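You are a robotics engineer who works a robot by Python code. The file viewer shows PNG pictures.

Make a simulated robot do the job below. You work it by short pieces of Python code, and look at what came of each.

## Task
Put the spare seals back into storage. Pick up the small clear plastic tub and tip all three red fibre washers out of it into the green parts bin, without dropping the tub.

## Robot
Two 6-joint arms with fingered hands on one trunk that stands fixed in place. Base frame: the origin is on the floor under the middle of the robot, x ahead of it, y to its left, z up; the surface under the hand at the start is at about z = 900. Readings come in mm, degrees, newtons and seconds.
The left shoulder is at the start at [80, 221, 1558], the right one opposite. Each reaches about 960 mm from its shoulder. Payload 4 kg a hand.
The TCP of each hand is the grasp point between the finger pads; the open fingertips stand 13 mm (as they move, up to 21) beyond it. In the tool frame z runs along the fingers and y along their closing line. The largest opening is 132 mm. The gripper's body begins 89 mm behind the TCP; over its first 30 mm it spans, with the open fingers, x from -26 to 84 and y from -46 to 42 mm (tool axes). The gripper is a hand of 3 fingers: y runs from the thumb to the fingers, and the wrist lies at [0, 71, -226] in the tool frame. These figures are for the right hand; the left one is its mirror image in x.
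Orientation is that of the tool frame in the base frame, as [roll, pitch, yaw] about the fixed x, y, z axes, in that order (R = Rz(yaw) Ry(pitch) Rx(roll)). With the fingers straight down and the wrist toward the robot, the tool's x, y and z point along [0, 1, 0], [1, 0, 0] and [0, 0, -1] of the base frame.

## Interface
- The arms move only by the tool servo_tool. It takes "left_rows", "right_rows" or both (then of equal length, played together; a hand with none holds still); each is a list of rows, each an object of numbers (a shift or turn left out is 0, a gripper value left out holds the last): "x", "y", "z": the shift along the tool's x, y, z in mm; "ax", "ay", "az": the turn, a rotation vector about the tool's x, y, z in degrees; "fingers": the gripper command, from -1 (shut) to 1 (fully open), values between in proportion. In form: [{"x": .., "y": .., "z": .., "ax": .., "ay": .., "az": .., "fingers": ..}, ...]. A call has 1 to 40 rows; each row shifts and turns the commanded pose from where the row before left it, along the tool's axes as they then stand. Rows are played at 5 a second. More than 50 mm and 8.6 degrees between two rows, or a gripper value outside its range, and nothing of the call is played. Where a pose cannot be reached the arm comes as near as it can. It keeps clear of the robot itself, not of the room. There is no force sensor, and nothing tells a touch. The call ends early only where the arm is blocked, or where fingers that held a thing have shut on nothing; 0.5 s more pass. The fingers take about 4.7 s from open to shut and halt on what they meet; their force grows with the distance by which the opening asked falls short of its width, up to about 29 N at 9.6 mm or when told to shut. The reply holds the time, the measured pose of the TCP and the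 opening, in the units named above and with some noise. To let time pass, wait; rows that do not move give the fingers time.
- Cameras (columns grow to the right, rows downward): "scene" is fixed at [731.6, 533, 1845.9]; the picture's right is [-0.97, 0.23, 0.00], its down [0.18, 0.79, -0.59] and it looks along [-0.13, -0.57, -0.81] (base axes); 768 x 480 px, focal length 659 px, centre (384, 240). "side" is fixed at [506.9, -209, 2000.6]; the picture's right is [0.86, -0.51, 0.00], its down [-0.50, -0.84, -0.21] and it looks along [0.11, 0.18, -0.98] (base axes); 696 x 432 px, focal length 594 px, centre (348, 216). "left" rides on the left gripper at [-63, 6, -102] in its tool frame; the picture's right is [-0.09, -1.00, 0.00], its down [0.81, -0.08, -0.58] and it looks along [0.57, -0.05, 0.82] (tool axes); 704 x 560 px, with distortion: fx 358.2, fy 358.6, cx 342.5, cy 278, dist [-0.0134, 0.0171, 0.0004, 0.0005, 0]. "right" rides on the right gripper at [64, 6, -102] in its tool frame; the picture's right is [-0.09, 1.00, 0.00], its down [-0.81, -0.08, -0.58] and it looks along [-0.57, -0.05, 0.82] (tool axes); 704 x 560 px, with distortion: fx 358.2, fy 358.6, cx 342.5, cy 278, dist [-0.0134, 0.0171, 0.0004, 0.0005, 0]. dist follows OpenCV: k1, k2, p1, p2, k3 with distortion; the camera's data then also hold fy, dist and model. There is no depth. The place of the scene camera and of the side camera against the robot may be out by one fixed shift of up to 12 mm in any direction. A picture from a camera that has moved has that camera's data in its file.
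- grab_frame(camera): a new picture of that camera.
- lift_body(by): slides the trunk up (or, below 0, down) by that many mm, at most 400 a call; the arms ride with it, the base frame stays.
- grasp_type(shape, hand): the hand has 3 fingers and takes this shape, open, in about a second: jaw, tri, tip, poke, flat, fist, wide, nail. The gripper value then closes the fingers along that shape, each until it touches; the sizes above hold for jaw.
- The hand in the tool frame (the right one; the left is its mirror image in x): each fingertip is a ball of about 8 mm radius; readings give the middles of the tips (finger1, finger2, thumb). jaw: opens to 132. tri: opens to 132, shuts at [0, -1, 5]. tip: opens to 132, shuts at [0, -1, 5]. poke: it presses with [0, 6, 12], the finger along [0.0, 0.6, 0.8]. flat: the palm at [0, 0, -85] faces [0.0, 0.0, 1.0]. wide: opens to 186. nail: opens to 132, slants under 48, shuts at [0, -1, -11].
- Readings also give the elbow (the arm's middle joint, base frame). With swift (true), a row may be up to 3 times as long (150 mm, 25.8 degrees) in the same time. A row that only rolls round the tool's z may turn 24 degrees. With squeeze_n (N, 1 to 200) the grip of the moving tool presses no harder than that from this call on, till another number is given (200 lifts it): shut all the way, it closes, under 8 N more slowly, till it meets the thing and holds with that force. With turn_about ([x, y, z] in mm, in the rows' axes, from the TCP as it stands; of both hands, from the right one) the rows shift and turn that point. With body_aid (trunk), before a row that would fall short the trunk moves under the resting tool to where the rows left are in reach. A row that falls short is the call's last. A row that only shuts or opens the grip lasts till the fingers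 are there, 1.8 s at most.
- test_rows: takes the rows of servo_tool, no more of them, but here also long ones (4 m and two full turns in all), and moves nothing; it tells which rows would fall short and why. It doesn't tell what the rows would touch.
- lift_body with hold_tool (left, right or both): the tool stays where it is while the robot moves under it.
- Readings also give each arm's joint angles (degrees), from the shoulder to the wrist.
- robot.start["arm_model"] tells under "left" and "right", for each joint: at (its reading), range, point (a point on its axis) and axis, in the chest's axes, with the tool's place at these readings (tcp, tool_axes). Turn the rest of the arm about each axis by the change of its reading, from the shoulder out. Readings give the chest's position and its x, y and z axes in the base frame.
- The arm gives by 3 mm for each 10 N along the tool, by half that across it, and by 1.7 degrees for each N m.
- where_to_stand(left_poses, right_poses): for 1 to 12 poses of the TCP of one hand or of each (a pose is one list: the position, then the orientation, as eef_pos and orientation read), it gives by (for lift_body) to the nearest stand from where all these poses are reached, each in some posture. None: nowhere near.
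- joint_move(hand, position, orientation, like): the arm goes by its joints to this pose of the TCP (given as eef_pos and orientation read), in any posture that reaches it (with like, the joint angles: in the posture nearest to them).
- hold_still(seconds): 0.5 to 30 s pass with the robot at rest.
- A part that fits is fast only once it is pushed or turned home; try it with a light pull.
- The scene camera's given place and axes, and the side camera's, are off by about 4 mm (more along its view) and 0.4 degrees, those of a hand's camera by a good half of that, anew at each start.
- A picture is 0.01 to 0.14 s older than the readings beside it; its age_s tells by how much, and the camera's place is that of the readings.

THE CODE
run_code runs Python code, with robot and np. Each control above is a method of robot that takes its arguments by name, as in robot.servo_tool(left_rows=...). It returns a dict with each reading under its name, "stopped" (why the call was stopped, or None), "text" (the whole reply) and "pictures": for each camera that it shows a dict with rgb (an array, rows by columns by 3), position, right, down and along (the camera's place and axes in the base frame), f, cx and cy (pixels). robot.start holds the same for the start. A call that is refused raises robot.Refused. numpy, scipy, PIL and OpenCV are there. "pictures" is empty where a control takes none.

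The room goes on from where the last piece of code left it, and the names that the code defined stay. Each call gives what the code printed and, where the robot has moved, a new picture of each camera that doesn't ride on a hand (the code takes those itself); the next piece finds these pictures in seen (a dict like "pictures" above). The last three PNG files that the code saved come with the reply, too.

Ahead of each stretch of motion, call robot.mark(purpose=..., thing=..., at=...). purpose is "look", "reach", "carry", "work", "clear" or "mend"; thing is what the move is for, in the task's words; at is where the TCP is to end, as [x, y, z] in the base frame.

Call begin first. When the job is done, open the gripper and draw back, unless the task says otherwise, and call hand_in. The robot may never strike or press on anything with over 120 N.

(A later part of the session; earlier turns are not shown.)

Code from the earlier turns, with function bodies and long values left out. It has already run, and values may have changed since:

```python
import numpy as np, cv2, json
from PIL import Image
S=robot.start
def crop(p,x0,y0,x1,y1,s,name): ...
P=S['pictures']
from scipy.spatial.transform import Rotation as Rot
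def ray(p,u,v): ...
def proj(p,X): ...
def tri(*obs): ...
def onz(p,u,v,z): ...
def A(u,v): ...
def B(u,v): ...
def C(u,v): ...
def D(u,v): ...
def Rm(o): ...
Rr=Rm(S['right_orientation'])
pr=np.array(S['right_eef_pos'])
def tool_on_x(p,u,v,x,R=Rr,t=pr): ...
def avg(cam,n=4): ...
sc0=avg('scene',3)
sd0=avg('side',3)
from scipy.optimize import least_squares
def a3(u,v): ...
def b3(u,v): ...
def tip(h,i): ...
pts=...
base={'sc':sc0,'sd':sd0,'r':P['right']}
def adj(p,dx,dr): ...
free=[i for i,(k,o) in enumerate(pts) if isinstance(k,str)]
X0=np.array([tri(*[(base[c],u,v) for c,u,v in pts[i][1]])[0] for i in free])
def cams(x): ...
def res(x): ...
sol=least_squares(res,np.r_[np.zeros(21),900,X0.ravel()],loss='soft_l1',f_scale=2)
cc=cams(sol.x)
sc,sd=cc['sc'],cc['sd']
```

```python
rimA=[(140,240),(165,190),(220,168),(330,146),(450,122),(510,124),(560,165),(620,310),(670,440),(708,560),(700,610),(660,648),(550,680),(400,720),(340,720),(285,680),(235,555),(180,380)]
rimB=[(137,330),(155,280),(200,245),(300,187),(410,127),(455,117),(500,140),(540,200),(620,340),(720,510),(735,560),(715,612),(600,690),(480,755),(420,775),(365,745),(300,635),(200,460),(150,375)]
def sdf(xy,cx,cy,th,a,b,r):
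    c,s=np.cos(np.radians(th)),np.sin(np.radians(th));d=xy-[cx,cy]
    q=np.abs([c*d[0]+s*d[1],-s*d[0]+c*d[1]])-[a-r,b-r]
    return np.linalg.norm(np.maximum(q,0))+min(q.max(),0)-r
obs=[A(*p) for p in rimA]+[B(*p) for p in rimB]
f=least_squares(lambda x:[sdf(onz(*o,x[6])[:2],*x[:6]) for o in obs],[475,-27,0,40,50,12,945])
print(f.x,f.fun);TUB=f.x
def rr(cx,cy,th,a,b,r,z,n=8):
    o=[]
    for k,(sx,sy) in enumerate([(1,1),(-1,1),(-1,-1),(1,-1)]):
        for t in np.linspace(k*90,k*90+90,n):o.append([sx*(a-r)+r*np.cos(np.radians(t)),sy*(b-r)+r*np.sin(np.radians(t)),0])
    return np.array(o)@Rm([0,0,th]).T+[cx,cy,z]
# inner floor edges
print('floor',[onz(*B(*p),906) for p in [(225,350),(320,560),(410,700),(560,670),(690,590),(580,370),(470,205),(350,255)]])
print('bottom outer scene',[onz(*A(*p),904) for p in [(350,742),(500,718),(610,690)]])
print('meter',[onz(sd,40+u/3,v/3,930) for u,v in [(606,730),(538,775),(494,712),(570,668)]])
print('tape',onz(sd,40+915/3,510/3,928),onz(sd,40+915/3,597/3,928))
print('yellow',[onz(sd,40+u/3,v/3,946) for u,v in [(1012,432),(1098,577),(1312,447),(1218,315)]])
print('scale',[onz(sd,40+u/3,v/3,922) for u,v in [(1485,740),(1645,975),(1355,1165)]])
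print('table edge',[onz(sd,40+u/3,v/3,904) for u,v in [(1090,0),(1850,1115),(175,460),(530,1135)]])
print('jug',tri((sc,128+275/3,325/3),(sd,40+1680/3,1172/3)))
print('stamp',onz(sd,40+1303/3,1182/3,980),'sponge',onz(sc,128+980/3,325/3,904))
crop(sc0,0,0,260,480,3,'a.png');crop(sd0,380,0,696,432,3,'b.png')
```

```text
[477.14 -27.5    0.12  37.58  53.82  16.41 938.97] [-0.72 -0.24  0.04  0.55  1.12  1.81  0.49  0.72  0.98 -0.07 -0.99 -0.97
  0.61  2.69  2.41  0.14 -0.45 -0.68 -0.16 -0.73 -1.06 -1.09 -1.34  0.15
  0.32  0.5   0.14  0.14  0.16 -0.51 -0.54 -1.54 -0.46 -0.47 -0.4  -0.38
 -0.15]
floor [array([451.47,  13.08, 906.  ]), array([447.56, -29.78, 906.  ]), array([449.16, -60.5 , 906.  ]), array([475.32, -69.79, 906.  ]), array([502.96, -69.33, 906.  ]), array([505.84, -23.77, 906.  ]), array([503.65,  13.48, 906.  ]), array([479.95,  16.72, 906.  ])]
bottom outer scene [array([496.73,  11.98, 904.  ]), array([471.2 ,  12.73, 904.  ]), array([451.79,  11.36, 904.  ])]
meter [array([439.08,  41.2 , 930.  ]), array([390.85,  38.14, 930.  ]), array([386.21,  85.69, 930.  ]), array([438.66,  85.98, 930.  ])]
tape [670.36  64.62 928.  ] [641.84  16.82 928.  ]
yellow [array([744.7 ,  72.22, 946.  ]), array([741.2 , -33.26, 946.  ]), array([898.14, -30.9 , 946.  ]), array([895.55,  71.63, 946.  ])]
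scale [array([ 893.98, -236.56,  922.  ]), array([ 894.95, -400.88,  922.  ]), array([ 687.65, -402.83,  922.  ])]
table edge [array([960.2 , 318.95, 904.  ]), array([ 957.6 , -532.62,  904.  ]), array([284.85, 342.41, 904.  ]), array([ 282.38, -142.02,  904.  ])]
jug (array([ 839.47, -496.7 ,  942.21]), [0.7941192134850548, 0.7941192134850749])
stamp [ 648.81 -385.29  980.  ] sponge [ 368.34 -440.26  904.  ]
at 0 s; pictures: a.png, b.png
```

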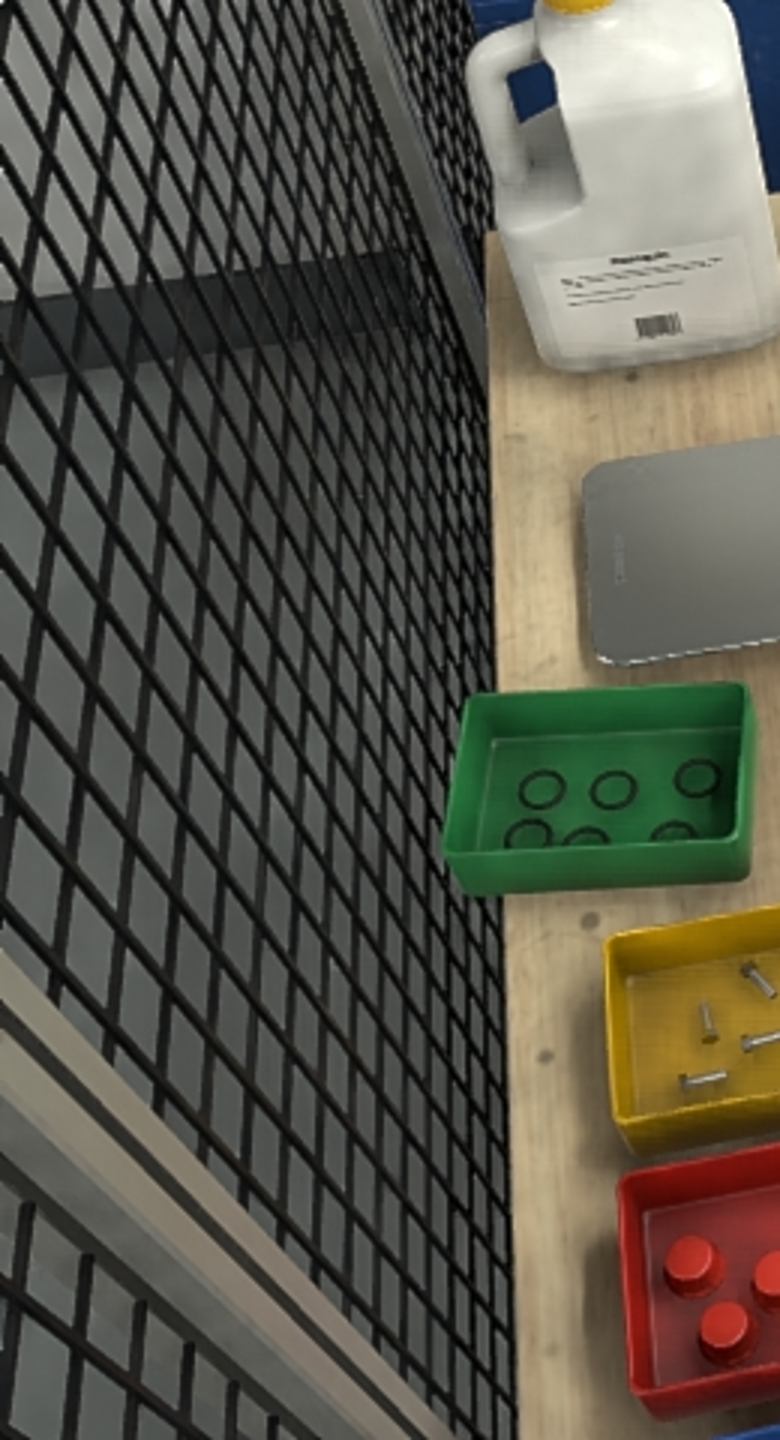

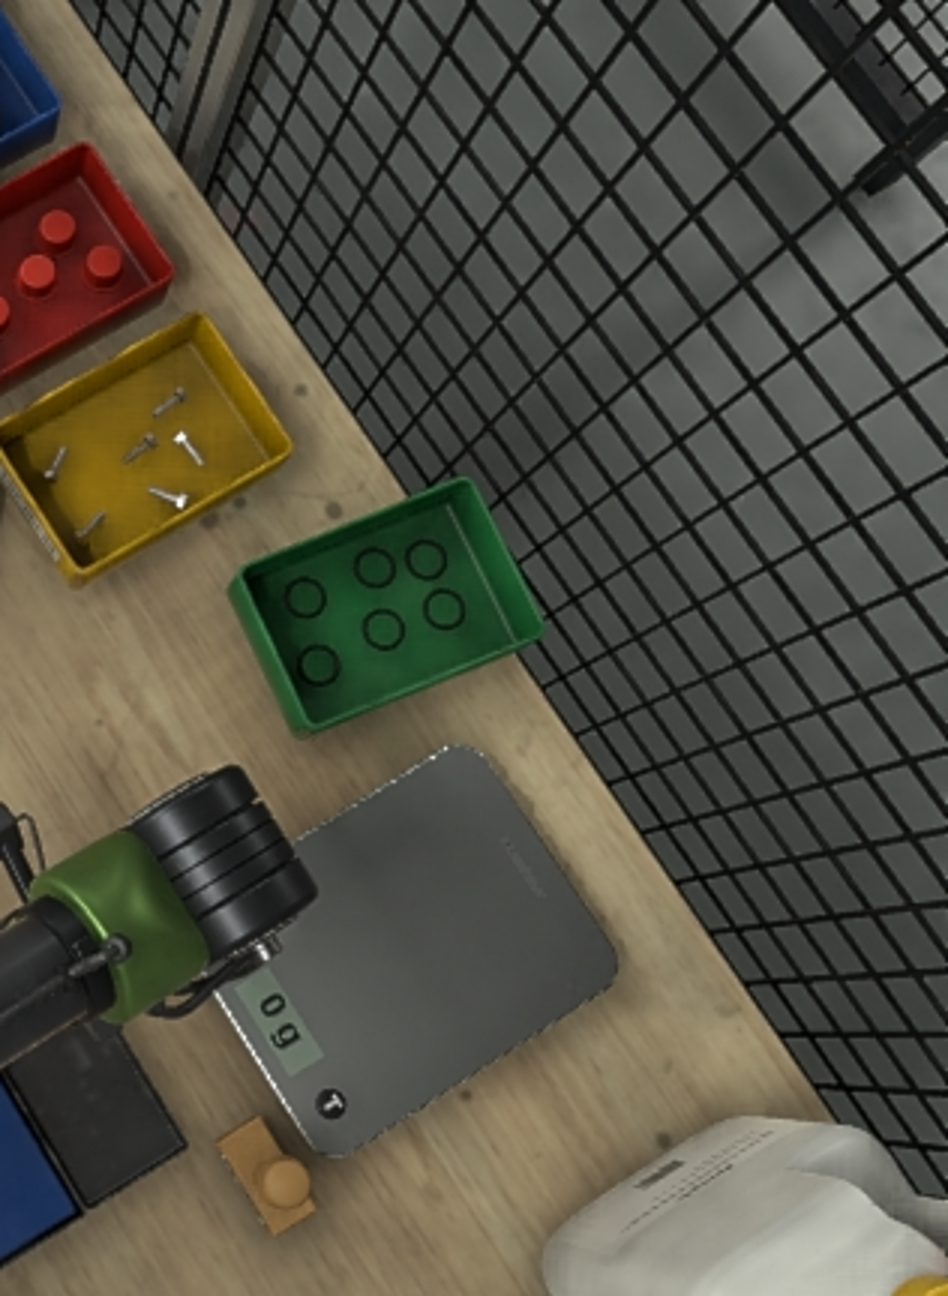

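```python
def vline(obs):
    M=[];b=[]
    for o in obs:
        p,d=ray(*o);n=np.array([-d[1],d[0]]);n/=np.linalg.norm(n);M.append(n);b.append(n@p[:2])
    return np.linalg.lstsq(np.array(M),np.array(b),rcond=None)[0]
print('post',vline([(sc,0,985/3),(sc,420/3,1440/3),(sd,380+230/3,0),(sd,380+180/3,145/3)]))
rimA=[(140,240),(165,190),(220,168),(330,146),(450,122),(510,124),(560,165),(620,310),(670,440),(708,560),(697,603),(655,635),(550,662),(400,702),(340,705),(285,672),(235,555),(180,380)]
obs=[A(*p) for p in rimA]+[B(*p) for p in rimB]
f=least_squares(lambda x:[sdf(onz(*o,x[6])[:2],*x[:6]) for o in obs],[475,-27,0,40,50,12,945])
print(f.x,f.fun);TUB=f.x
def overlay(p,box,s,curves,name=None):
    x0,y0,x1,y1=box
    im=np.array(Image.fromarray(p['rgb'][y0:y1,x0:x1]).resize(((x1-x0)*s,(y1-y0)*s),Image.BICUBIC))
    for c,col in curves:
        uv=((proj(p,c)-[x0,y0])*s).astype(np.int32)
        cv2.polylines(im,[uv],True,col,1,cv2.LINE_AA)
    if name:Image.fromarray(im).save(name)
    return im
cv=[(rr(*TUB),(255,0,0)),(rr(*TUB[:3],31,46,11,904),(0,0,255))]
overlay(sc,(420,230,510,320),10,cv,'a.png');overlay(sd,(235,220,325,310),10,cv,'b.png');
```

```text
post [988.14 208.01]
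[477.37 -27.79   0.21  37.49  52.85  15.63 940.68] [-0.8  -0.78 -0.41  0.07  0.6   0.99 -0.01  0.49  0.7  -0.23 -1.02 -1.43
 -0.39  1.67  1.55  0.19 -0.13 -0.41  0.13 -0.11 -0.16 -0.22 -0.66  0.41
  0.29  0.4  -0.   -0.05  0.19  0.02  0.35 -0.68  0.07 -0.19 -0.18 -0.21
 -0.01]
at 0 s; pictures: a.png, b.png
```

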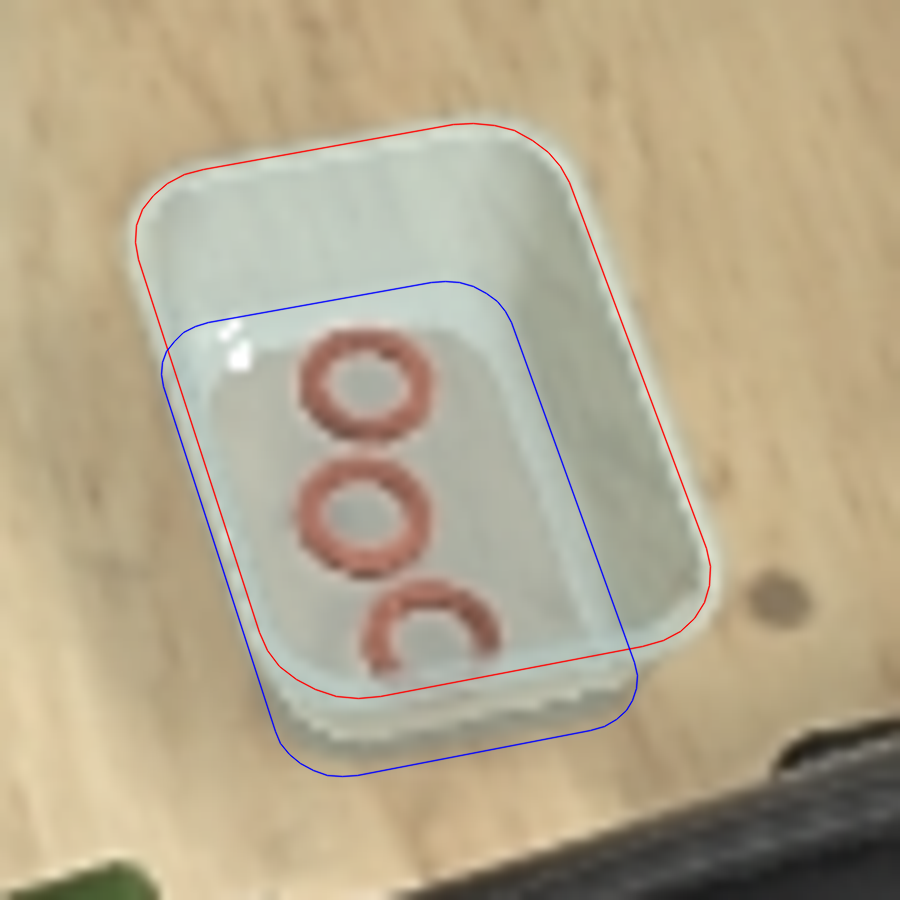

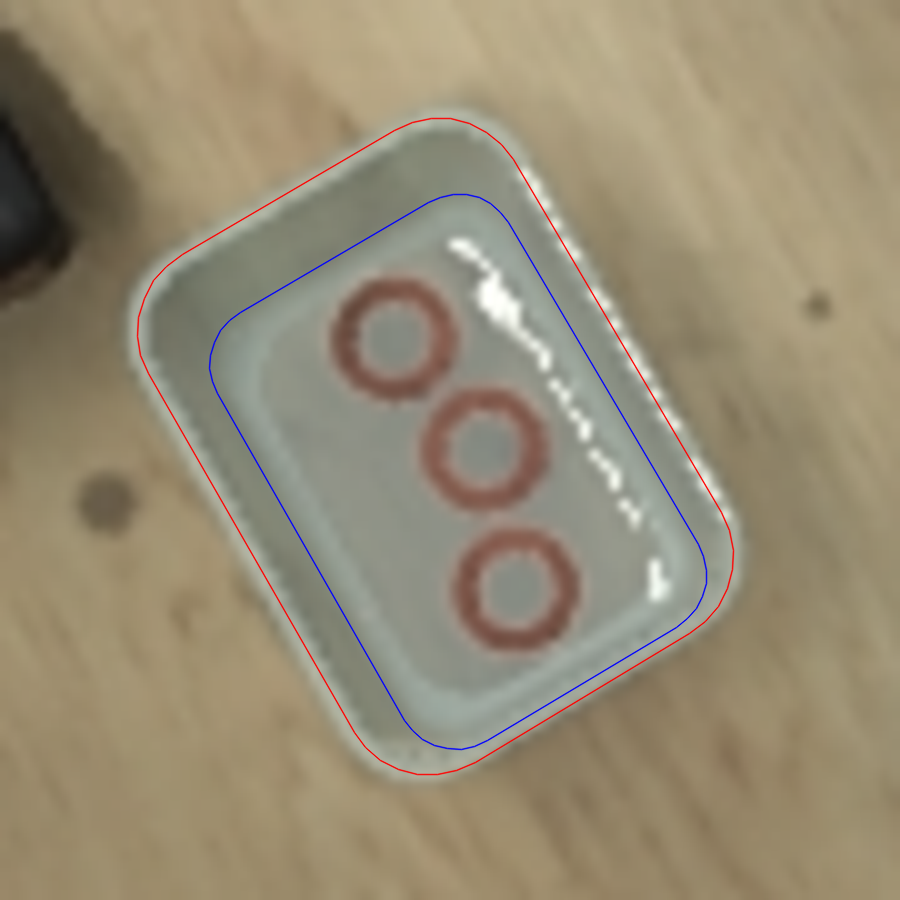

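```python
CH=np.array(S['chest position']);CA=np.array(S['chest axes']).T
def fk(h,q,dz=0,full=False):
    m=S['arm_model'][h];R=np.eye(3);t=np.zeros(3);P_=[]
    for i in range(7):
        ax=np.array(m['axis'][i]);p=np.array(m['point'][i]);P_.append(CA@(R@p+t)+CH+[0,0,dz])
        if i==2:continue
        Ri=Rot.from_rotvec(ax/np.linalg.norm(ax)*np.radians(q[i]-m['at'][i])).as_matrix()
        t=t+R@(p-Ri@p);R=R@Ri
    pos=CA@(R@np.array(m['tcp'])+t)+CH+[0,0,dz];Rt=CA@R@np.array(m['tool_axes']).T
    return (pos,Rt,np.array(P_)) if full else (pos,Rt)
def ik(h,p,R,q0,dz=0):
    idx=[0,1,3,4,5,6]
    def f(x):
        q=np.zeros(7);q[idx]=x;a,b=fk(h,q,dz)
        return np.r_[a-p,Rot.from_matrix(b@R.T).as_rotvec()*300]
    lo=np.full(6,-400.);lo[2]=2
    x0=np.array(q0,float)[idx];x0[2]=max(x0[2],10)
    s=least_squares(f,x0,bounds=(lo,400));q=np.zeros(7);q[idx]=s.x
    return q,np.linalg.norm(s.fun)
np.set_printoptions(precision=1,suppress=True,linewidth=160)
print(fk('right',S['right_joint angles']))
def Rx(a):return Rm([a,0,0])
def Ry(a):return Rm([0,a,0])
def Rz(a):return Rm([0,0,a])
R0=np.array([[0,1,0],[1,0,0],[0,0,-1.]]).T
tub=np.array([477.4,-27.8,941.])
def grasp(al,flip,off=12):
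    R=Rx(al)@(Rz(180) if flip else np.eye(3))@R0
    zc=12-(6.5+12*np.sin(np.radians(al)))/np.cos(np.radians(al))
    return tub+[0,-off,0]-R[:,2]*zc,R
for flip in (0,1):
  for al in (35,45):
    pg,Rg=grasp(al,flip)
    lipT=Rg.T@(tub+[0,53,0]-pg)
    print('flip',flip,'al',al,pg,lipT)
    for dz in (0,-60,-120,-180):
        q,e=ik('right',pg,Rg,S['right_joint angles'] if not flip else [0,10,0,90,-40,-60,-150],dz)
        print(' dz',dz,'grasp',q,round(e,1))
        for tl,lx in ((75,860),(90,885),(105,895),(125,900)):
            Rt=Rz(81)@Rx(-tl)@Rg;p=np.array([lx,-143,965])-Rt@lipT
            q,e=ik('right',p,Rt,q,dz);print('     ',tl,p,q,round(e,1))
```

```text
(array([ 597.5, -221.3,  945.2]), array([[ 0.,  1.,  0.],
       [ 1., -0., -0.],
       [-0.,  0., -1.]]))
flip 0 al 35 [477.4 -37.3 937.4] [53.2  0.  32.9]
 dz 0 grasp [  -6.7   15.7    0.    66.3   36.  -119.6    0.9] 0.0
      75 [ 879.4 -146.1 1024.5] [-13.3  55.9   0.   12.1 -59.2 -61.3 -26.5] 50.0
      90 [ 888.5 -143.6 1027.5] [-14.5  52.7   0.   12.1 -72.2 -57.9  -8.6] 47.7
      105 [ 882.4 -141.  1026.3] [-15.7  48.6   0.   12.1 -86.3 -58.3  11. ] 51.1
      125 [ 867.5 -137.8 1018.2] [ -16.7   43.2    0.    12.1 -102.5  -63.3   34.1] 76.7
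 dz -60 grasp [  -6.7   14.     0.    78.7   40.5 -128.1    8.9] 0.0
      75 [ 879.4 -146.1 1024.5] [-13.7  60.2   0.   12.1 -57.6 -65.7 -30.6] 26.4
      90 [ 888.5 -143.6 1027.5] [-15.   56.7   0.   12.1 -70.4 -61.6 -12.5] 20.8
      105 [ 882.4 -141.  1026.3] [-16.4  52.2   0.   12.1 -84.9 -61.4   7.8] 21.1
      125 [ 867.5 -137.8 1018.2] [ -17.3   46.2    0.    12.1 -102.   -65.9   32.3] 44.0
 dz -120 grasp [  -6.7   14.3    0.    88.4   46.6 -135.3   18.1] 0.0
      75 [ 879.4 -146.1 1024.5] [-14.   64.8   0.   12.1 -56.2 -70.1 -34.8] 6.9
      90 [ 888.5 -143.6 1027.5] [-15.5  56.6   0.   21.6 -66.5 -67.2 -21.9] 0.0
      105 [ 882.4 -141.  1026.3] [-16.9  49.    0.   27.3 -79.3 -65.2  -4.9] 0.0
      125 [ 867.5 -137.8 1018.2] [ -17.8   49.6    0.    12.1 -101.1  -68.4   29.8] 13.8
 dz -180 grasp [  -6.7   16.     0.    96.1   54.8 -141.3   29.1] 0.0
      75 [ 879.4 -146.1 1024.5] [-14.1  60.5   0.   30.8 -53.  -79.2 -47.1] 0.0
      90 [ 888.5 -143.6 1027.5] [-15.5  51.6   0.   41.7 -61.6 -73.8 -36.3] 0.0
      105 [ 882.4 -141.  1026.3] [-16.9  44.2   0.   46.7 -73.3 -68.7 -20.2] 0.0
      125 [ 867.5 -137.8 1018.2] [-18.1  41.9   0.   36.5 -94.9 -67.6  12.6] 0.0
flip 0 al 45 [477.4 -33.3 934.5] [46.   0.  36.8]
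 dz 0 grasp [  -3.5   16.9    0.    59.6   40.9 -117.7   -8. ] 0.0
      75 [ 881.2 -146.4 1019.8] [-12.2  57.7   0.   12.1 -52.1 -64.1 -37. ] 66.4
      90 [ 891.4 -144.  1023.5] [-13.5  55.    0.   12.1 -63.3 -59.2 -20.9] 55.7
      105 [ 886.2 -141.6 1023.2] [-15.   51.1   0.   12.1 -77.  -57.6  -1.7] 49.0
      125 [ 872.1 -138.6 1016.6] [-16.4  45.4   0.   12.1 -95.1 -60.3  23.7] 62.5
 dz -60 grasp [  -3.5   14.1    0.    73.8   45.8 -126.1    1.2] 0.0
      75 [ 881.2 -146.4 1019.8] [-12.5  62.    0.   12.1 -50.8 -68.6 -40.8] 44.7
      90 [ 891.4 -144.  1023.5] [-13.9  59.2   0.   12.1 -61.6 -63.3 -24.9] 30.9
      105 [ 886.2 -141.6 1023.2] [-15.6  55.    0.   12.1 -75.3 -61.   -5.4] 20.8
      125 [ 872.1 -138.6 1016.6] [-17.1  48.6   0.   12.1 -94.1 -63.1  21.3] 30.6
 dz -120 grasp [  -3.5   13.6    0.    84.6   52.2 -132.8   11.2] 0.0
      75 [ 881.2 -146.4 1019.8] [-12.8  66.5   0.   12.1 -49.7 -73.1 -44.6] 27.2
      90 [ 891.4 -144.  1023.5] [-14.3  63.7   0.   12.1 -59.9 -67.4 -29.2] 10.3
      105 [ 886.2 -141.6 1023.2] [-16.1  53.3   0.   24.6 -70.5 -66.3 -16.6] 0.0
      125 [ 872.1 -138.6 1016.6] [-17.7  52.2   0.   12.1 -92.9 -66.   18.2] 1.5
 dz -180 grasp [  -3.5   14.7    0.    93.2   60.4 -138.2   22.7] 0.0
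      75 [ 881.2 -146.4 1019.8] [-12.9  71.2   0.   12.1 -48.9 -77.5 -48.5] 13.8
      90 [ 891.4 -144.  1023.5] [-14.5  60.7   0.   28.  -56.3 -75.4 -40.9] 0.0
      105 [ 886.2 -141.6 1023.2] [-16.1  48.6   0.   43.9 -65.3 -71.8 -31. ] 0.0
      125 [ 872.1 -138.6 1016.6] [-17.8  41.1   0.   44.3 -83.6 -66.8  -4.8] 0.0
flip 1 al 35 [477.4 -37.3 937.4] [-53.2   0.   32.9]
 dz 0 grasp [  -9.5   -7.     0.    93.3   29.4  -41.9 -171.5] 0.0
      75 [ 879.4 -146.1 1024.5] [  -2.6   54.7    0.    12.1   61.1  -36.7 -314.9] 18.2
      90 [ 888.5 -143.6 1027.5] [  -3.5   51.1    0.    12.1   83.7  -29.4 -344.6] 14.4
      105 [ 882.4 -141.  1026.3] [  -4.4   46.5    0.    12.1  114.3  -30.  -382.5] 18.5
      125 [ 867.5 -137.8 1018.2] [  -4.    35.2    0.    26.2  124.6  -35.5 -400. ] 55.8
 dz -60 grasp [  -9.5   -7.7    0.   104.1   25.   -50.8 -165.2] 0.0
      75 [ 879.4 -146.1 1024.5] [  -2.5   50.8    0.    29.7   48.   -45.7 -297.5] 0.0
      90 [ 888.5 -143.6 1027.5] [  -3.4   43.5    0.    36.7   58.2  -35.4 -314.6] 0.0
      105 [ 882.4 -141.  1026.3] [  -4.3   38.5    0.    36.5   85.8  -27.5 -350.2] 0.0
      125 [ 867.5 -137.8 1018.2] [  -4.5   35.5    0.    30.5  124.9  -34.1 -400. ] 22.3
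 dz -120 grasp [  -9.5   -6.9    0.   113.4   22.2  -60.  -160.3] 0.0
      75 [ 879.4 -146.1 1024.5] [  -2.5   47.5    0.    46.3   40.4  -55.2 -285.5] 0.0
      90 [ 888.5 -143.6 1027.5] [  -3.4   40.5    0.    52.2   46.   -43.2 -298.9] 0.0
      105 [ 882.4 -141.  1026.3] [  -4.3   34.3    0.    54.2   62.4  -31.3 -323.5] 0.0
      125 [ 867.5 -137.8 1018.2] [  -5.1   32.9    0.    41.9  118.3  -29.8 -391.8] 0.0
 dz -180 grasp [  -9.5   -4.4    0.   121.3   20.4  -69.7 -156.1] 0.0
      75 [ 879.4 -146.1 1024.5] [  -2.5   48.     0.    55.2   36.8  -62.6 -278.6] 0.0
      90 [ 888.5 -143.6 1027.5] [  -3.4   40.8    0.    61.7   39.8  -50.4 -289.8] 0.0
      105 [ 882.4 -141.  1026.3] [  -4.3   33.7    0.    65.2   49.7  -37.1 -308.1] 0.0
      125 [ 867.5 -137.8 1018.2] [  -5.1   29.1    0.    58.7   94.5  -26.  -365. ] 0.0
flip 1 al 45 [477.4 -33.3 934.5] [-46.    0.   36.8]
 dz 0 grasp [  -5.    -6.5    0.    88.1   48.   -40.6 -183.8] 0.0
      75 [ 881.2 -146.4 1019.8] [  -2.2   56.8    0.    12.1   53.   -42.9 -302. ] 37.0
      90 [ 891.4 -144.  1023.5] [  -3.1   53.7    0.    12.1   67.3  -33.4 -323.3] 23.7
      105 [ 886.2 -141.6 1023.2] [  -3.9   49.3    0.    12.1   94.6  -28.4 -357.9] 15.7
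      125 [ 872.1 -138.6 1016.6] [  -4.8   42.     0.    14.7  127.3  -34.  -400. ] 32.0
 dz -60 grasp [  -5.    -8.1    0.    99.8   40.7  -47.8 -173.6] 0.0
      75 [ 881.2 -146.4 1019.8] [  -2.    61.3    0.    12.1   48.9  -47.2 -296.2] 13.5
      90 [ 891.4 -144.  1023.5] [  -2.9   52.2    0.    24.5   54.1  -39.7 -307. ] 0.0
      105 [ 886.2 -141.6 1023.2] [  -3.8   41.4    0.    37.    65.8  -31.7 -324.8] 0.0
      125 [ 872.1 -138.6 1016.6] [  -4.9   40.1    0.    24.6  120.2  -30.9 -391.5] 0.0
 dz -120 grasp [  -5.    -8.     0.   109.7   35.8  -55.7 -165.7] 0.0
      75 [ 881.2 -146.4 1019.8] [  -1.9   58.9    0.    27.1   41.7  -57.1 -284.4] 0.0
      90 [ 891.4 -144.  1023.5] [  -2.9   47.1    0.    44.5   42.7  -49.7 -291.1] 0.0
      105 [ 886.2 -141.6 1023.2] [  -3.8   38.     0.    53.2   50.1  -38.6 -305.8] 0.0
      125 [ 872.1 -138.6 1016.6] [  -4.9   31.8    0.    50.4   88.5  -26.3 -355.7] 0.0
 dz -180 grasp [  -5.    -6.3    0.   118.2   32.5  -64.2 -159.1] 0.0
      75 [ 881.2 -146.4 1019.8] [  -1.9   57.     0.    40.9   37.6  -66.3 -275.8] 0.0
      90 [ 891.4 -144.  1023.5] [  -2.9   47.2    0.    54.4   37.9  -57.3 -283.1] 0.0
      105 [ 886.2 -141.6 1023.2] [  -3.8   38.     0.    63.3   42.1  -45.6 -295.1] 0.0
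      125 [ 872.1 -138.6 1016.6] [  -4.9   29.9    0.    63.6   67.   -28.8 -331.6] 0.0
at 0 s; pictures: none, as the robot has not moved
```

```python
def grasp(al,lam,gam,u0=-3,dep=6.5):
    R=Rz(-gam)@Ry(-lam)@Rx(al)@R0
    up=R@np.array([12,47,12.]);mid=R@np.array([0,0,12.])
    p=np.array([tub[0]-(R@np.array([0,0,-8.]))[0],tub[1]+u0-mid[1],tub[2]-dep-up[2]])
    return p,R
q0=S['right_joint angles']
for al in (42,46,50):
  for lam,gam in ((0,0),(4,0),(4,3),(5,5),(6,3)):
    p,R=grasp(al,lam,gam);q,e=ik('right',p,R,q0)
    tips=np.array([[12,47,12],[-12,47,12],[0,-47,11.]])@R.T+p
    print(al,lam,gam,p,q,(tips-tub).round(0).tolist())
SH=fk('right',q0,0,True)[2][1];WR=np.array([0,71,-226.]);print(SH)
Lb=np.array([-30,50.,0])  # corner lip, base axes at rest
def pour_pose(pg,Rg,th,psi,lip,daz=0):
    d=np.array([-np.sin(np.radians(psi)),np.cos(np.radians(psi)),0])
    T=Rot.from_rotvec(np.cross([0,0,1],d)*np.radians(th)).as_matrix()
    w=T@(pg+Rg@WR-tub-Lb);s=SH-lip
    yaw=np.degrees(np.arctan2(s[1],s[0])-np.arctan2(w[1],w[0]))+daz
    T=Rz(yaw)@T
    return lip+T@(pg-tub-Lb),T@Rg,(yaw+180)%360-180
for al in (42,46):
  pg,Rg=grasp(al,5,4);q=ik('right',pg,Rg,q0)[0]
  for th,psi in ((30,70),(60,65),(75,58),(85,50),(95,40),(105,28),(115,20),(125,15),(135,15)):
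    for z in range(960,1100,2):
        p,R,yaw=pour_pose(pg,Rg,th,psi,np.array([880,-143,z]))
        if np.linalg.norm(p+R@WR-SH)<714:break
    q,e=ik('right',p,R,q);print(al,th,psi,'lip z',z,'yaw',round(yaw),p,q,round(e,1))
```

```text
42 0 0 [477.4 -38.8 935.4] [  -3.9   16.3    0.    62.    39.2 -118.6   -5.6] [[47.0, 6.0, -6.0], [47.0, -12.0, -23.0], [-47.0, -4.0, -14.0]]
42 4 0 [477.8 -38.8 932.1] [  -4.    14.1    0.    65.3   38.1 -116.3   -7.5] [[47.0, 6.0, -6.0], [48.0, -12.0, -23.0], [-46.0, -4.0, -20.0]]
42 4 3 [478.1 -38.8 932.1] [  -3.7   12.7    0.    67.3   39.7 -115.    -4.9] [[48.0, 3.0, -6.0], [49.0, -14.0, -23.0], [-45.0, -1.0, -20.0]]
42 5 5 [478.4 -38.7 931.3] [  -3.6   11.3    0.    69.3   40.4 -113.5   -3.6] [[49.0, 2.0, -6.0], [49.0, -16.0, -22.0], [-44.0, 0.0, -22.0]]
42 6 3 [478.3 -38.8 930.5] [  -3.8   11.7    0.    68.7   39.1 -113.7   -5.9] [[49.0, 4.0, -6.0], [49.0, -14.0, -22.0], [-45.0, -1.0, -24.0]]
46 0 0 [477.4 -39.4 934.2] [  -2.4   17.     0.    58.9   40.9 -118.1   -9.6] [[47.0, 5.0, -6.0], [47.0, -11.0, -24.0], [-47.0, -4.0, -14.0]]
46 4 0 [477.8 -39.4 930.9] [  -2.5   14.9    0.    62.2   39.8 -115.9  -11.6] [[47.0, 5.0, -6.0], [48.0, -11.0, -24.0], [-46.0, -4.0, -21.0]]
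46 4 3 [478.1 -39.4 930.9] [  -2.1   13.3    0.    64.3   41.5 -114.6   -9. ] [[48.0, 3.0, -6.0], [49.0, -14.0, -24.0], [-45.0, -1.0, -21.0]]
46 5 5 [478.4 -39.3 930.1] [  -2.    11.8    0.    66.4   42.3 -113.1   -7.8] [[49.0, 1.0, -6.0], [49.0, -15.0, -24.0], [-44.0, 0.0, -23.0]]
46 6 3 [478.3 -39.4 929.3] [  -2.2   12.3    0.    65.8   41.  -113.4  -10. ] [[48.0, 3.0, -6.0], [49.0, -14.0, -24.0], [-45.0, -1.0, -24.0]]
50 0 0 [477.4 -40.  933. ] [  -1.    18.     0.    55.2   42.4 -117.5  -13.8] [[47.0, 5.0, -6.0], [47.0, -11.0, -25.0], [-47.0, -4.0, -15.0]]
50 4 0 [477.8 -40.  929.7] [  -1.1   15.9    0.    58.4   41.5 -115.4  -15.8] [[47.0, 5.0, -6.0], [48.0, -11.0, -25.0], [-46.0, -4.0, -22.0]]
50 4 3 [478.1 -40.  929.7] [  -0.7   14.2    0.    60.9   43.3 -114.2  -13.2] [[48.0, 2.0, -6.0], [49.0, -13.0, -25.0], [-45.0, -1.0, -22.0]]
50 5 5 [478.4 -39.9 928.9] [  -0.6   12.6    0.    63.1   44.1 -112.7  -12.1] [[49.0, 1.0, -6.0], [49.0, -15.0, -25.0], [-44.0, 0.0, -23.0]]
50 6 3 [478.3 -39.9 928.1] [  -0.8   13.2    0.    62.3   42.7 -113.   -14.3] [[48.0, 2.0, -6.0], [49.0, -13.0, -25.0], [-45.0, -1.0, -25.0]]
[  80.  -221.2 1558.5]
42 30 70 lip z 994 yaw -78 [ 826.7 -183.7 1010.5] [ -5.6  47.1   0.   28.2  15.6 -52.6  57.9] 0.0
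42 60 65 lip z 1002 yaw -39 [ 857.8 -193.3 1043.7] [ -5.6  48.3   0.   28.5  -4.5 -58.7  23.9] 0.0
42 75 58 lip z 994 yaw -14 [ 871.4 -185.1 1048. ] [ -5.6  47.5   0.   27.7 -15.3 -52.8   6.2] 0.0
42 85 50 lip z 990 yaw 7 [ 878.1 -173.8 1051.8] [ -5.6  46.4   0.   28.2 -23.4 -47.3  -6.2] 0.0
42 95 40 lip z 982 yaw 32 [ 878.8 -159.  1049.1] [ -5.6  44.4   0.   28.6 -33.5 -38.1 -16. ] 0.0
42 105 28 lip z 974 yaw 59 [ 871.6 -143.9 1042.5] [ -5.6  41.4   0.   28.7 -52.1 -26.3 -14.8] 0.0
42 115 20 lip z 976 yaw 75 [ 859.5 -136.6 1041.6] [ -5.6  38.3   0.   27.7 -90.7 -19.8  16.3] 0.0
42 125 15 lip z 998 yaw 84 [ 847.7 -134.1 1058.4] [  -5.6   35.3    0.    28.8 -124.4  -23.6   47.6] 0.0
42 135 15 lip z 1032 yaw 84 [ 837.8 -135.6 1086.2] [  -5.6   33.8    0.    29.  -140.2  -31.2   66.1] 0.0
46 30 70 lip z 980 yaw -80 [ 824.7 -182.5  995.6] [ -5.6  45.    0.   28.4  17.2 -47.6  55.6] 0.0
46 60 65 lip z 992 yaw -44 [ 853.3 -192.4 1033.3] [ -5.6  47.3   0.   28.4  -3.1 -56.7  25.5] 0.0
46 75 58 lip z 990 yaw -20 [ 867.9 -185.4 1044. ] [ -5.6  47.4   0.   27.7 -13.8 -53.6   7.6] 0.0
46 85 50 lip z 990 yaw 2 [ 876.3 -174.6 1052. ] [ -5.6  47.    0.   28.4 -21.5 -50.   -6.3] 0.0
46 95 40 lip z 982 yaw 28 [ 878.8 -159.6 1049.7] [ -5.6  45.7   0.   28.  -30.9 -41.3 -18.3] 0.0
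46 105 28 lip z 972 yaw 57 [ 872.6 -144.  1041.3] [ -5.6  42.5   0.   28.7 -45.9 -29.3 -22.2] 0.0
46 115 20 lip z 970 yaw 74 [ 860.4 -136.4 1036.6] [ -5.6  38.7   0.   28.8 -77.8 -20.3   1.4] 0.0
46 125 15 lip z 984 yaw 84 [ 848.4 -133.8 1045.5] [  -5.6   36.2    0.    27.6 -118.3  -22.1   39.6] 0.0
46 135 15 lip z 1016 yaw 84 [ 838.4 -135.3 1071.4] [  -5.6   33.8    0.    29.1 -136.3  -28.7   60.1] 0.0
at 0 s; pictures: none, as the robot has not moved
```

```python
from scipy.interpolate import PchipInterpolator, CubicSpline
def state(n=3):
    rs=[robot.grab_frame(camera='right') for i in range(n)]
    if 'right_eef_pos' not in rs[0]: return None
    return np.mean([r['right_eef_pos'] for r in rs],0),Rot.from_matrix([Rm(r['right_orientation']) for r in rs]).mean().as_matrix()
def to_rows(start,poses,fing=None):
    p,R=start;rows=[]
    for i,(p2,R2) in enumerate(poses):
        d=R.T@(p2-p);a=np.degrees(Rot.from_matrix(R.T@R2).as_rotvec())
        r=dict(zip(('x','y','z','ax','ay','az'),map(float,np.r_[d,a])))
        if fing is not None and fing[i] is not None:r['fingers']=float(fing[i])
        rows.append(r);p,R=p2,R2
    return rows
def steps(rows):
    return np.array([[np.linalg.norm([r['x'],r['y'],r['z']]),np.linalg.norm([r['ax'],r['ay'],r['az']])] for r in rows])
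def ease(n,k=0.25):
    t=(np.arange(n*20)+.5)/(n*20);v=np.clip(np.minimum(t,1-t)/k,0,1);v=np.sin(v*np.pi/2);s=np.cumsum(v);return (s/s[-1])[19::20]
def bez(C,s):
    from math import comb
    C=np.array(C,float);n=len(C)-1
    return sum(comb(n,i)*s**i*(1-s)**(n-i)*C[i] for i in range(n+1))
def ori(al,lam,gam):return Rz(-gam)@Ry(-lam)@Rx(al)@R0
st=state();print(st)
if st is None: st=(pr,Rr)
pg,Rg=grasp(46,5,4)
Cp=[[*st[0],0,0,0],[570,-205,965,12,9,8],[485,-150,965,40,10,13],[479,-85,948,46,8,11]]
path1=[(lambda c:(c[:3],ori(*c[3:])))(bez(Cp,s)) for s in ease(12)]
q=q0
for p,R in path1+[(pg,Rg)]:
    q,e=ik('right',p,R,q);tips=np.array([[12,66,9],[-12,66,9],[0,-66,9.]])@R.T+p
    print(p,q,tips.round(0).tolist())
rows=to_rows(st,path1);print(steps(rows).T)
ex=[(pg,Rg),(pg+[20,-5,60],ori(46,5,25))]+[pour_pose(pg,Rg,th,ps,np.array([x,-143,z]))[:2] for th,ps,x,z in ((20,60,780,1010),(60,60,865,995),(85,50,880,990),(95,42,880,980),(105,35,880,973),(120,30,880,976),(125,30,880,985),(135,30,880,1016))]
print(robot.test_rows(right_rows=to_rows(st,path1+ex))['text'])
```

```text
None
[ 597.8 -219.1  944.6] [   0.2   38.3    0.    38.3    1.1 -115.8    0.1] [[664.0, -208.0, 937.0], [664.0, -232.0, 936.0], [532.0, -218.0, 935.0]]
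[ 590.  -214.8  948.7] [   1.1   33.5    0.    47.6    4.2 -118.7    0.4] [[657.0, -205.0, 943.0], [656.0, -229.0, 942.0], [525.0, -212.0, 937.0]]
[ 577.4 -207.1  953.3] [   2.4   28.2    0.    57.3    8.9 -120.9    0.6] [[645.0, -199.0, 951.0], [643.0, -223.0, 948.0], [513.0, -201.0, 939.0]]
[ 562.4 -197.   956.9] [   3.8   23.4    0.    65.    14.2 -122.     0.6] [[630.0, -190.0, 958.0], [628.0, -214.0, 952.0], [498.0, -188.0, 941.0]]
[ 546.5 -185.   959.1] [   5.1   19.2    0.    70.9   19.5 -122.2    0.2] [[614.0, -180.0, 963.0], [612.0, -202.0, 955.0], [483.0, -173.0, 942.0]]
[ 530.5 -171.3  960.1] [   6.2   15.4    0.    75.1   24.7 -121.8   -0.6] [[598.0, -167.0, 966.0], [596.0, -189.0, 956.0], [468.0, -157.0, 943.0]]
[ 515.3 -156.   959.9] [   7.    12.2    0.    77.9   29.5 -120.9   -1.8] [[582.0, -153.0, 968.0], [581.0, -174.0, 956.0], [453.0, -140.0, 942.0]]
[ 501.7 -139.4  958.5] [   7.3    9.5    0.    79.3   33.8 -119.6   -3.2] [[569.0, -137.0, 968.0], [567.0, -157.0, 955.0], [440.0, -122.0, 941.0]]
[ 490.5 -121.6  956. ] [   7.     7.7    0.    79.4   37.4 -118.1   -4.7] [[557.0, -120.0, 967.0], [556.0, -138.0, 952.0], [429.0, -103.0, 939.0]]
[ 482.9 -103.7  952.5] [   6.     6.7    0.    78.5   40.3 -116.5   -5.8] [[550.0, -102.0, 964.0], [549.0, -119.0, 948.0], [421.0, -85.0, 936.0]]
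[479.6 -90.1 949.3] [   4.9    6.6    0.    77.2   41.9 -115.3   -6.4] [[546.0, -88.0, 961.0], [545.0, -105.0, 944.0], [418.0, -71.0, 934.0]]
[479. -85. 948.] [   4.4    6.7    0.    76.7   42.4 -114.9   -6.5] [[546.0, -83.0, 960.0], [545.0, -100.0, 942.0], [417.0, -66.0, 933.0]]
[478.3 -39.4 930.1] [  -2.1   12.3    0.    65.7   41.8 -113.5   -8.6] [[545.0, -29.0, 938.0], [545.0, -46.0, 921.0], [414.0, -28.0, 918.0]]
[[ 3.3  9.8 15.5 18.4 20.1 21.1 21.6 21.6 21.2 19.8 14.3  5.3]
 [ 1.5  3.7  5.3  5.8  5.8  5.8  5.5  5.   4.4  3.4  1.9  0.6]]
right hand would fall short: row 1, 2, 3, 4, 5, 6, 7, 8, 9, 10, 11, 12, 13, 14, 15 (row 1: joint 5 at its end (1 is at the shoulder); short by 4.0 mm and 1.0 degrees; another posture of the arm reaches the last pose; with body_aid the robot looks for a place from which the rows are in reach)
right fingertips at the last pose, as now bent (base frame): [[812.0, -75.0, 1088.0], [813.0, -84.0, 1110.0], [870.0, -208.0, 1049.0]]
at 0 s; pictures: scene, side
```

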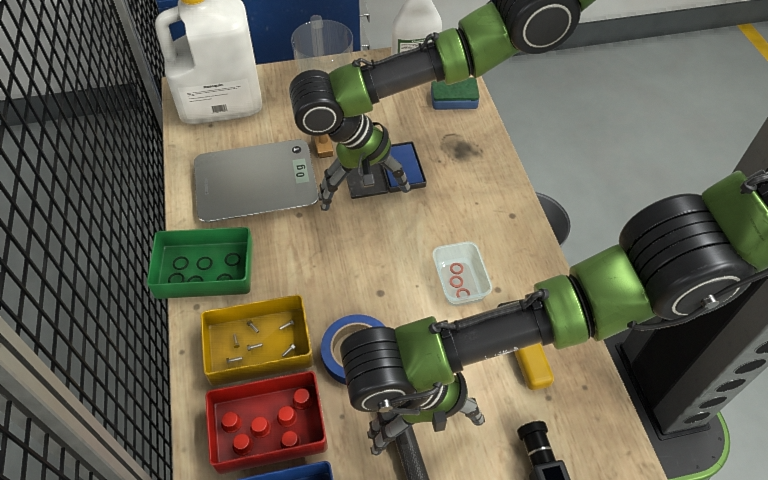

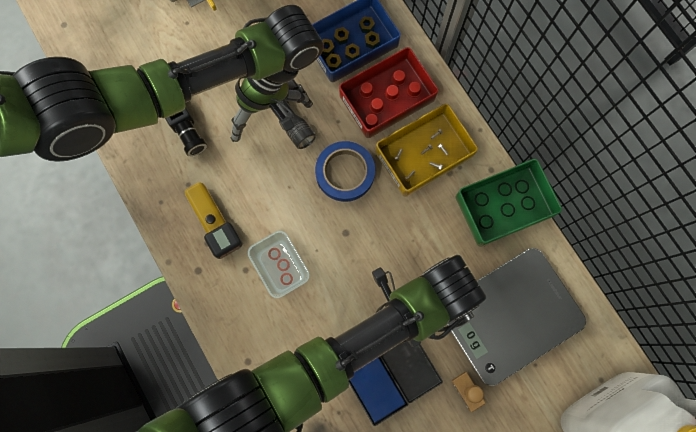

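```python
def test(poses,start=None):
    return robot.test_rows(right_rows=to_rows(start or st,poses))['text'].split('\n')[0]
mid=(np.array([560,-180,960.]),ori(20,22,15))
print(ik('right',*mid,q0)[0],test([mid]))
for al,lam,gam in ((46,5,4),(46,6,6),(46,8,7),(46,10,9),(46,12,12)):
    g=grasp(al,lam,gam);print(al,lam,gam,ik('right',*g,q0)[0],test([mid,g]))
print(ik('right',*ex[2],q0)[0],test([mid,ex[2]]))
```

```text
[   3.8   10.2    0.    84.    19.9 -109.5    4.8] right hand would fall short: row 1 (row 1: joint 5 at its end (1 is at the shoulder); short by 60.0 mm and 31.0 degrees; another posture of the arm reaches the last pose; with body_aid the robot looks for a place from which the rows are in reach)
46 5 4 [  -2.1   12.3    0.    65.7   41.8 -113.5   -8.6] right hand would fall short: row 1, 2 (row 1: joint 5 at its end (1 is at the shoulder); short by 60.0 mm and 31.0 degrees; another posture of the arm reaches the last pose; with body_aid the robot looks for a place from which the rows are in reach)
46 6 6 [  -2.    10.8    0.    67.8   42.5 -111.9   -7.4] right hand would fall short: row 1, 2 (row 1: joint 5 at its end (1 is at the shoulder); short by 60.0 mm and 31.0 degrees; another posture of the arm reaches the last pose; with body_aid the robot looks for a place from which the rows are in reach)
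46 8 7 [  -2.     9.4    0.    69.7   42.3 -110.1   -7.6] right hand would fall short: row 1, 2 (row 1: joint 5 at its end (1 is at the shoulder); short by 60.0 mm and 31.0 degrees; another posture of the arm reaches the last pose; with body_aid the robot looks for a place from which the rows are in reach)
46 10 9 [  -2.1    7.5    0.    72.1   42.6 -107.6   -7. ] right hand would fall short: row 1, 2 (row 1: joint 5 at its end (1 is at the shoulder); short by 60.0 mm and 31.0 degrees; another posture of the arm reaches the last pose; with body_aid the robot looks for a place from which the rows are in reach)
46 12 12 [  -2.3    5.2    0.    75.    43.1 -104.4   -5.6] right hand would fall short: row 1, 2 (row 1: joint 5 at its end (1 is at the shoulder); short by 60.0 mm and 31.0 degrees; another posture of the arm reaches the last pose; with body_aid the robot looks for a place from which the rows are in reach)
[ -6.4  19.8   0.   75.7  18.3 -65.   75.1] right hand would fall short: row 1, 2 (row 1: joint 5 at its end (1 is at the shoulder); short by 60.0 mm and 31.0 degrees; another posture of the arm reaches the last pose; with body_aid the robot looks for a place from which the rows are in reach)
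at 0 s; pictures: scene, side
```

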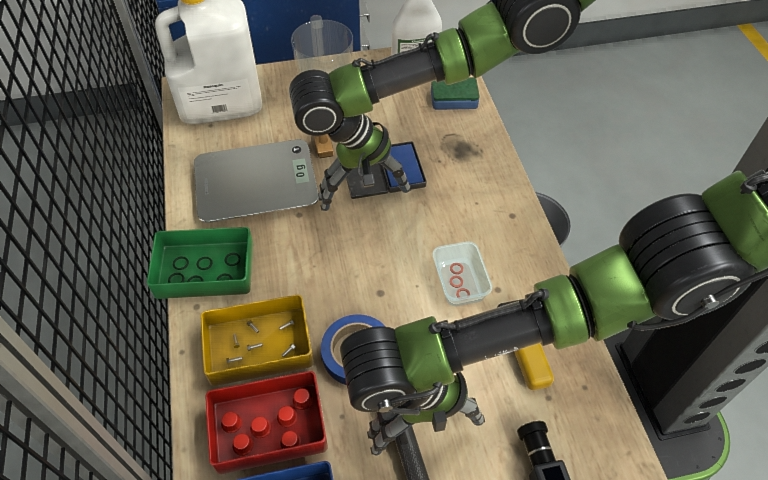

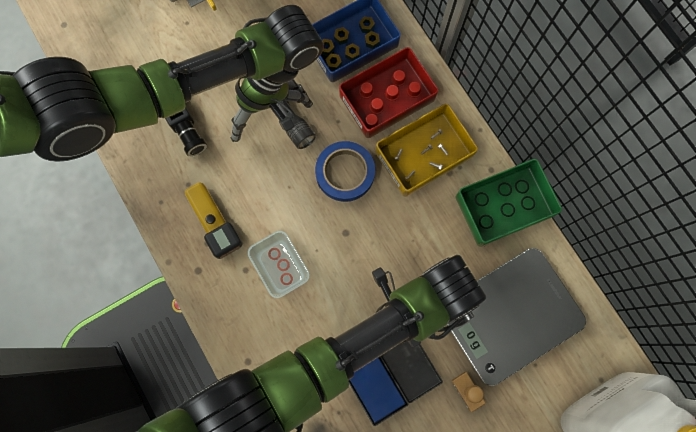

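```python
for d,o in (([0,0,0],(0,0,0)),([0,0,0],(0,2,0)),([0,0,0],(0,4,0)),([0,0,0],(0,6,0)),([0,0,0],(0,8,0)),([8,0,0],(0,2,0)),([16,0,-4],(0,4,0)),([25,0,-3],(0,8,0))):
    g=(st[0]+d,ori(*o));print(d,o,ik('right',*g,q0)[0],test([g]))
for al,lam,gam in ((46,0,0),(46,5,4),(46,8,7)):
    g=grasp(al,lam,gam)
    r=robot.where_to_stand(right_poses=[list(map(float,np.r_[g[0],Rot.from_matrix(g[1]).as_euler('xyz',degrees=True)]))]);print(r['text'])
```

```text
[0, 0, 0] (0, 0, 0) [  -0.1   40.4    0.    33.9    0.1 -114.3    0.1] every row is in reach
[0, 0, 0] (0, 2, 0) [  -0.1   37.4    0.    39.7    0.1 -115.2    0.1] every row is in reach
[0, 0, 0] (0, 4, 0) [  -0.1   34.9    0.    44.5    0.1 -115.4    0.1] every row is in reach
[0, 0, 0] (0, 6, 0) [  -0.1   32.7    0.    48.7    0.1 -115.4    0.1] right hand would fall short: row 1 (row 1: joint 5 at its end (1 is at the shoulder); short by 1.0 mm and 5.0 degrees; no clear posture reaches the last pose from here; it does with the tool turned by [11.0, -11.0, 1.0] degrees about the base axes; with body_aid the robot looks for a place from which the rows are in reach)
[0, 0, 0] (0, 8, 0) [  -0.1   30.7    0.    52.3    0.1 -115.     0.1] right hand would fall short: row 1 (row 1: joint 5 at its end (1 is at the shoulder); short by 1.0 mm and 7.0 degrees; another posture of the arm reaches the last pose; with body_aid the robot looks for a place from which the rows are in reach)
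[8, 0, 0] (0, 2, 0) [  -0.1   40.1    0.    34.9    0.1 -113.     0.1] every row is in reach
[16, 0, -4] (0, 4, 0) [  -0.1   40.4    0.    34.     0.1 -110.4    0.1] every row is in reach
[25, 0, -3] (0, 8, 0) [  -0.1   37.4    0.    40.1    0.  -109.6    0.1] every row is in reach
by: None
by: 0.0
by: 0.0
at 0 s; pictures: scene, side
```

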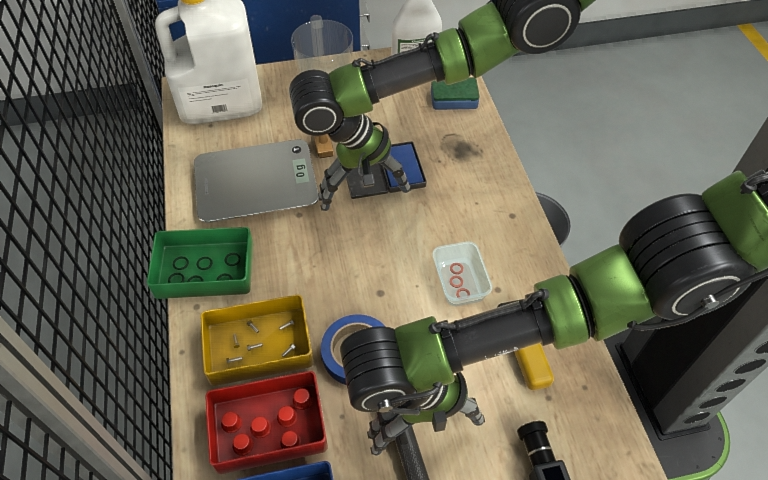

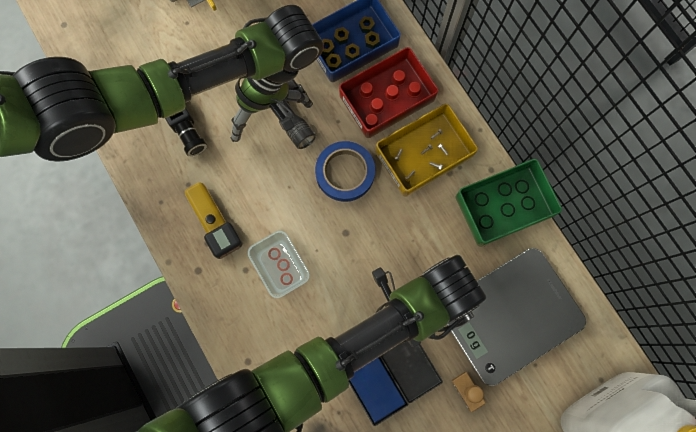

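```python
qs=ik('right',*st,q0)[0]
pre=(np.array([481,-88,944.]),ori(46,9,14))
qp=ik('right',*pre,q0)[0];print(qp)
c1=qs+(qp-qs)/3+[0,1,0,0,0,3,0];c2=qs+2*(qp-qs)/3+[-1.5,0,0,2.5,0,0,0]
Q=[bez([qs,c1,c2,qp],s) for s in ease(12)]
path1=[fk('right',q) for q in Q]
for (p,R),q in zip(path1,Q):
    tips=np.array([[12,70,9],[-12,70,9],[0,-70,9.]])@R.T+p
    print(p,q,tips.round(0).tolist())
print(steps(to_rows(st,path1)).T)
for al,lam,gam in ((46,4,2),(46,4,3),(46,5,4),(46,6,5),(46,6,7)):
    g=grasp(al,lam,gam);print(al,lam,gam,ik('right',*g,q0)[0],test(path1+[g]))
```

```text
[   4.9    5.3    0.    77.8   43.  -112.3   -5.4]
[ 599.5 -216.7  940. ] [   0.    39.7    0.    34.7    1.1 -113.9    0. ] [[670.0, -205.0, 932.0], [669.0, -229.0, 931.0], [530.0, -216.0, 930.0]]
[ 596.4 -206.4  932.9] [   0.3   37.4    0.    37.9    4.2 -113.3   -0.4] [[667.0, -195.0, 927.0], [666.0, -219.0, 925.0], [527.0, -204.0, 922.0]]
[ 590.6 -191.9  925.3] [   0.7   34.1    0.    42.4    8.4 -112.7   -0.9] [[661.0, -182.0, 923.0], [661.0, -205.0, 919.0], [521.0, -188.0, 912.0]]
[ 582.4 -176.5  919.9] [   1.1   30.6    0.    47.1   12.7 -112.3   -1.5] [[653.0, -167.0, 920.0], [652.0, -191.0, 915.0], [514.0, -170.0, 905.0]]
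[ 572.  -161.1  917.1] [   1.5   27.     0.    51.9   17.1 -112.2   -2.1] [[643.0, -153.0, 920.0], [642.0, -176.0, 913.0], [504.0, -152.0, 901.0]]
[ 559.6 -146.2  916.6] [   1.8   23.3    0.    56.6   21.5 -112.1   -2.6] [[631.0, -140.0, 922.0], [629.0, -162.0, 913.0], [492.0, -135.0, 899.0]]
[ 545.4 -132.   918.4] [   2.3   19.6    0.    61.3   25.9 -112.2   -3.2] [[616.0, -127.0, 926.0], [615.0, -148.0, 915.0], [478.0, -119.0, 901.0]]
[ 529.9 -118.8  922.4] [   2.8   15.9    0.    65.8   30.3 -112.3   -3.8] [[601.0, -115.0, 932.0], [599.0, -135.0, 919.0], [463.0, -103.0, 904.0]]
[ 513.4 -106.8  928.3] [   3.4   12.2    0.    70.2   34.6 -112.4   -4.3] [[584.0, -105.0, 939.0], [583.0, -124.0, 925.0], [448.0, -89.0, 910.0]]
[497.2 -96.7 935.5] [   4.1    8.7    0.    74.1   38.8 -112.4   -4.9] [[568.0, -97.0, 948.0], [566.0, -115.0, 932.0], [432.0, -76.0, 918.0]]
[485.3 -90.2 941.6] [   4.7    6.2    0.    76.9   41.9 -112.3   -5.3] [[556.0, -92.0, 955.0], [554.0, -109.0, 938.0], [421.0, -68.0, 924.0]]
[481. -88. 944.] [   4.9    5.3    0.    77.8   43.  -112.3   -5.4] [[551.0, -90.0, 957.0], [550.0, -107.0, 940.0], [416.0, -65.0, 927.0]]
[[ 4.8 12.9 17.4 18.3 18.7 19.4 20.1 20.8 21.2 20.4 14.9  5.4]
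 [ 1.3  3.6  4.9  5.   4.9  4.8  4.8  4.8  4.8  4.5  3.3  1.2]]
46 4 2 [  -2.2   13.8    0.    63.6   41.  -115.    -9.8] every row is in reach
46 4 3 [  -2.1   13.3    0.    64.3   41.5 -114.6   -9. ] every row is in reach
46 5 4 [  -2.1   12.3    0.    65.7   41.8 -113.5   -8.6] every row is in reach
46 6 5 [  -2.    11.3    0.    67.1   42.  -112.4   -8.3] every row is in reach
46 6 7 [  -1.9   10.3    0.    68.4   43.  -111.4   -6.6] every row is in reach
at 0 s; pictures: scene, side
```

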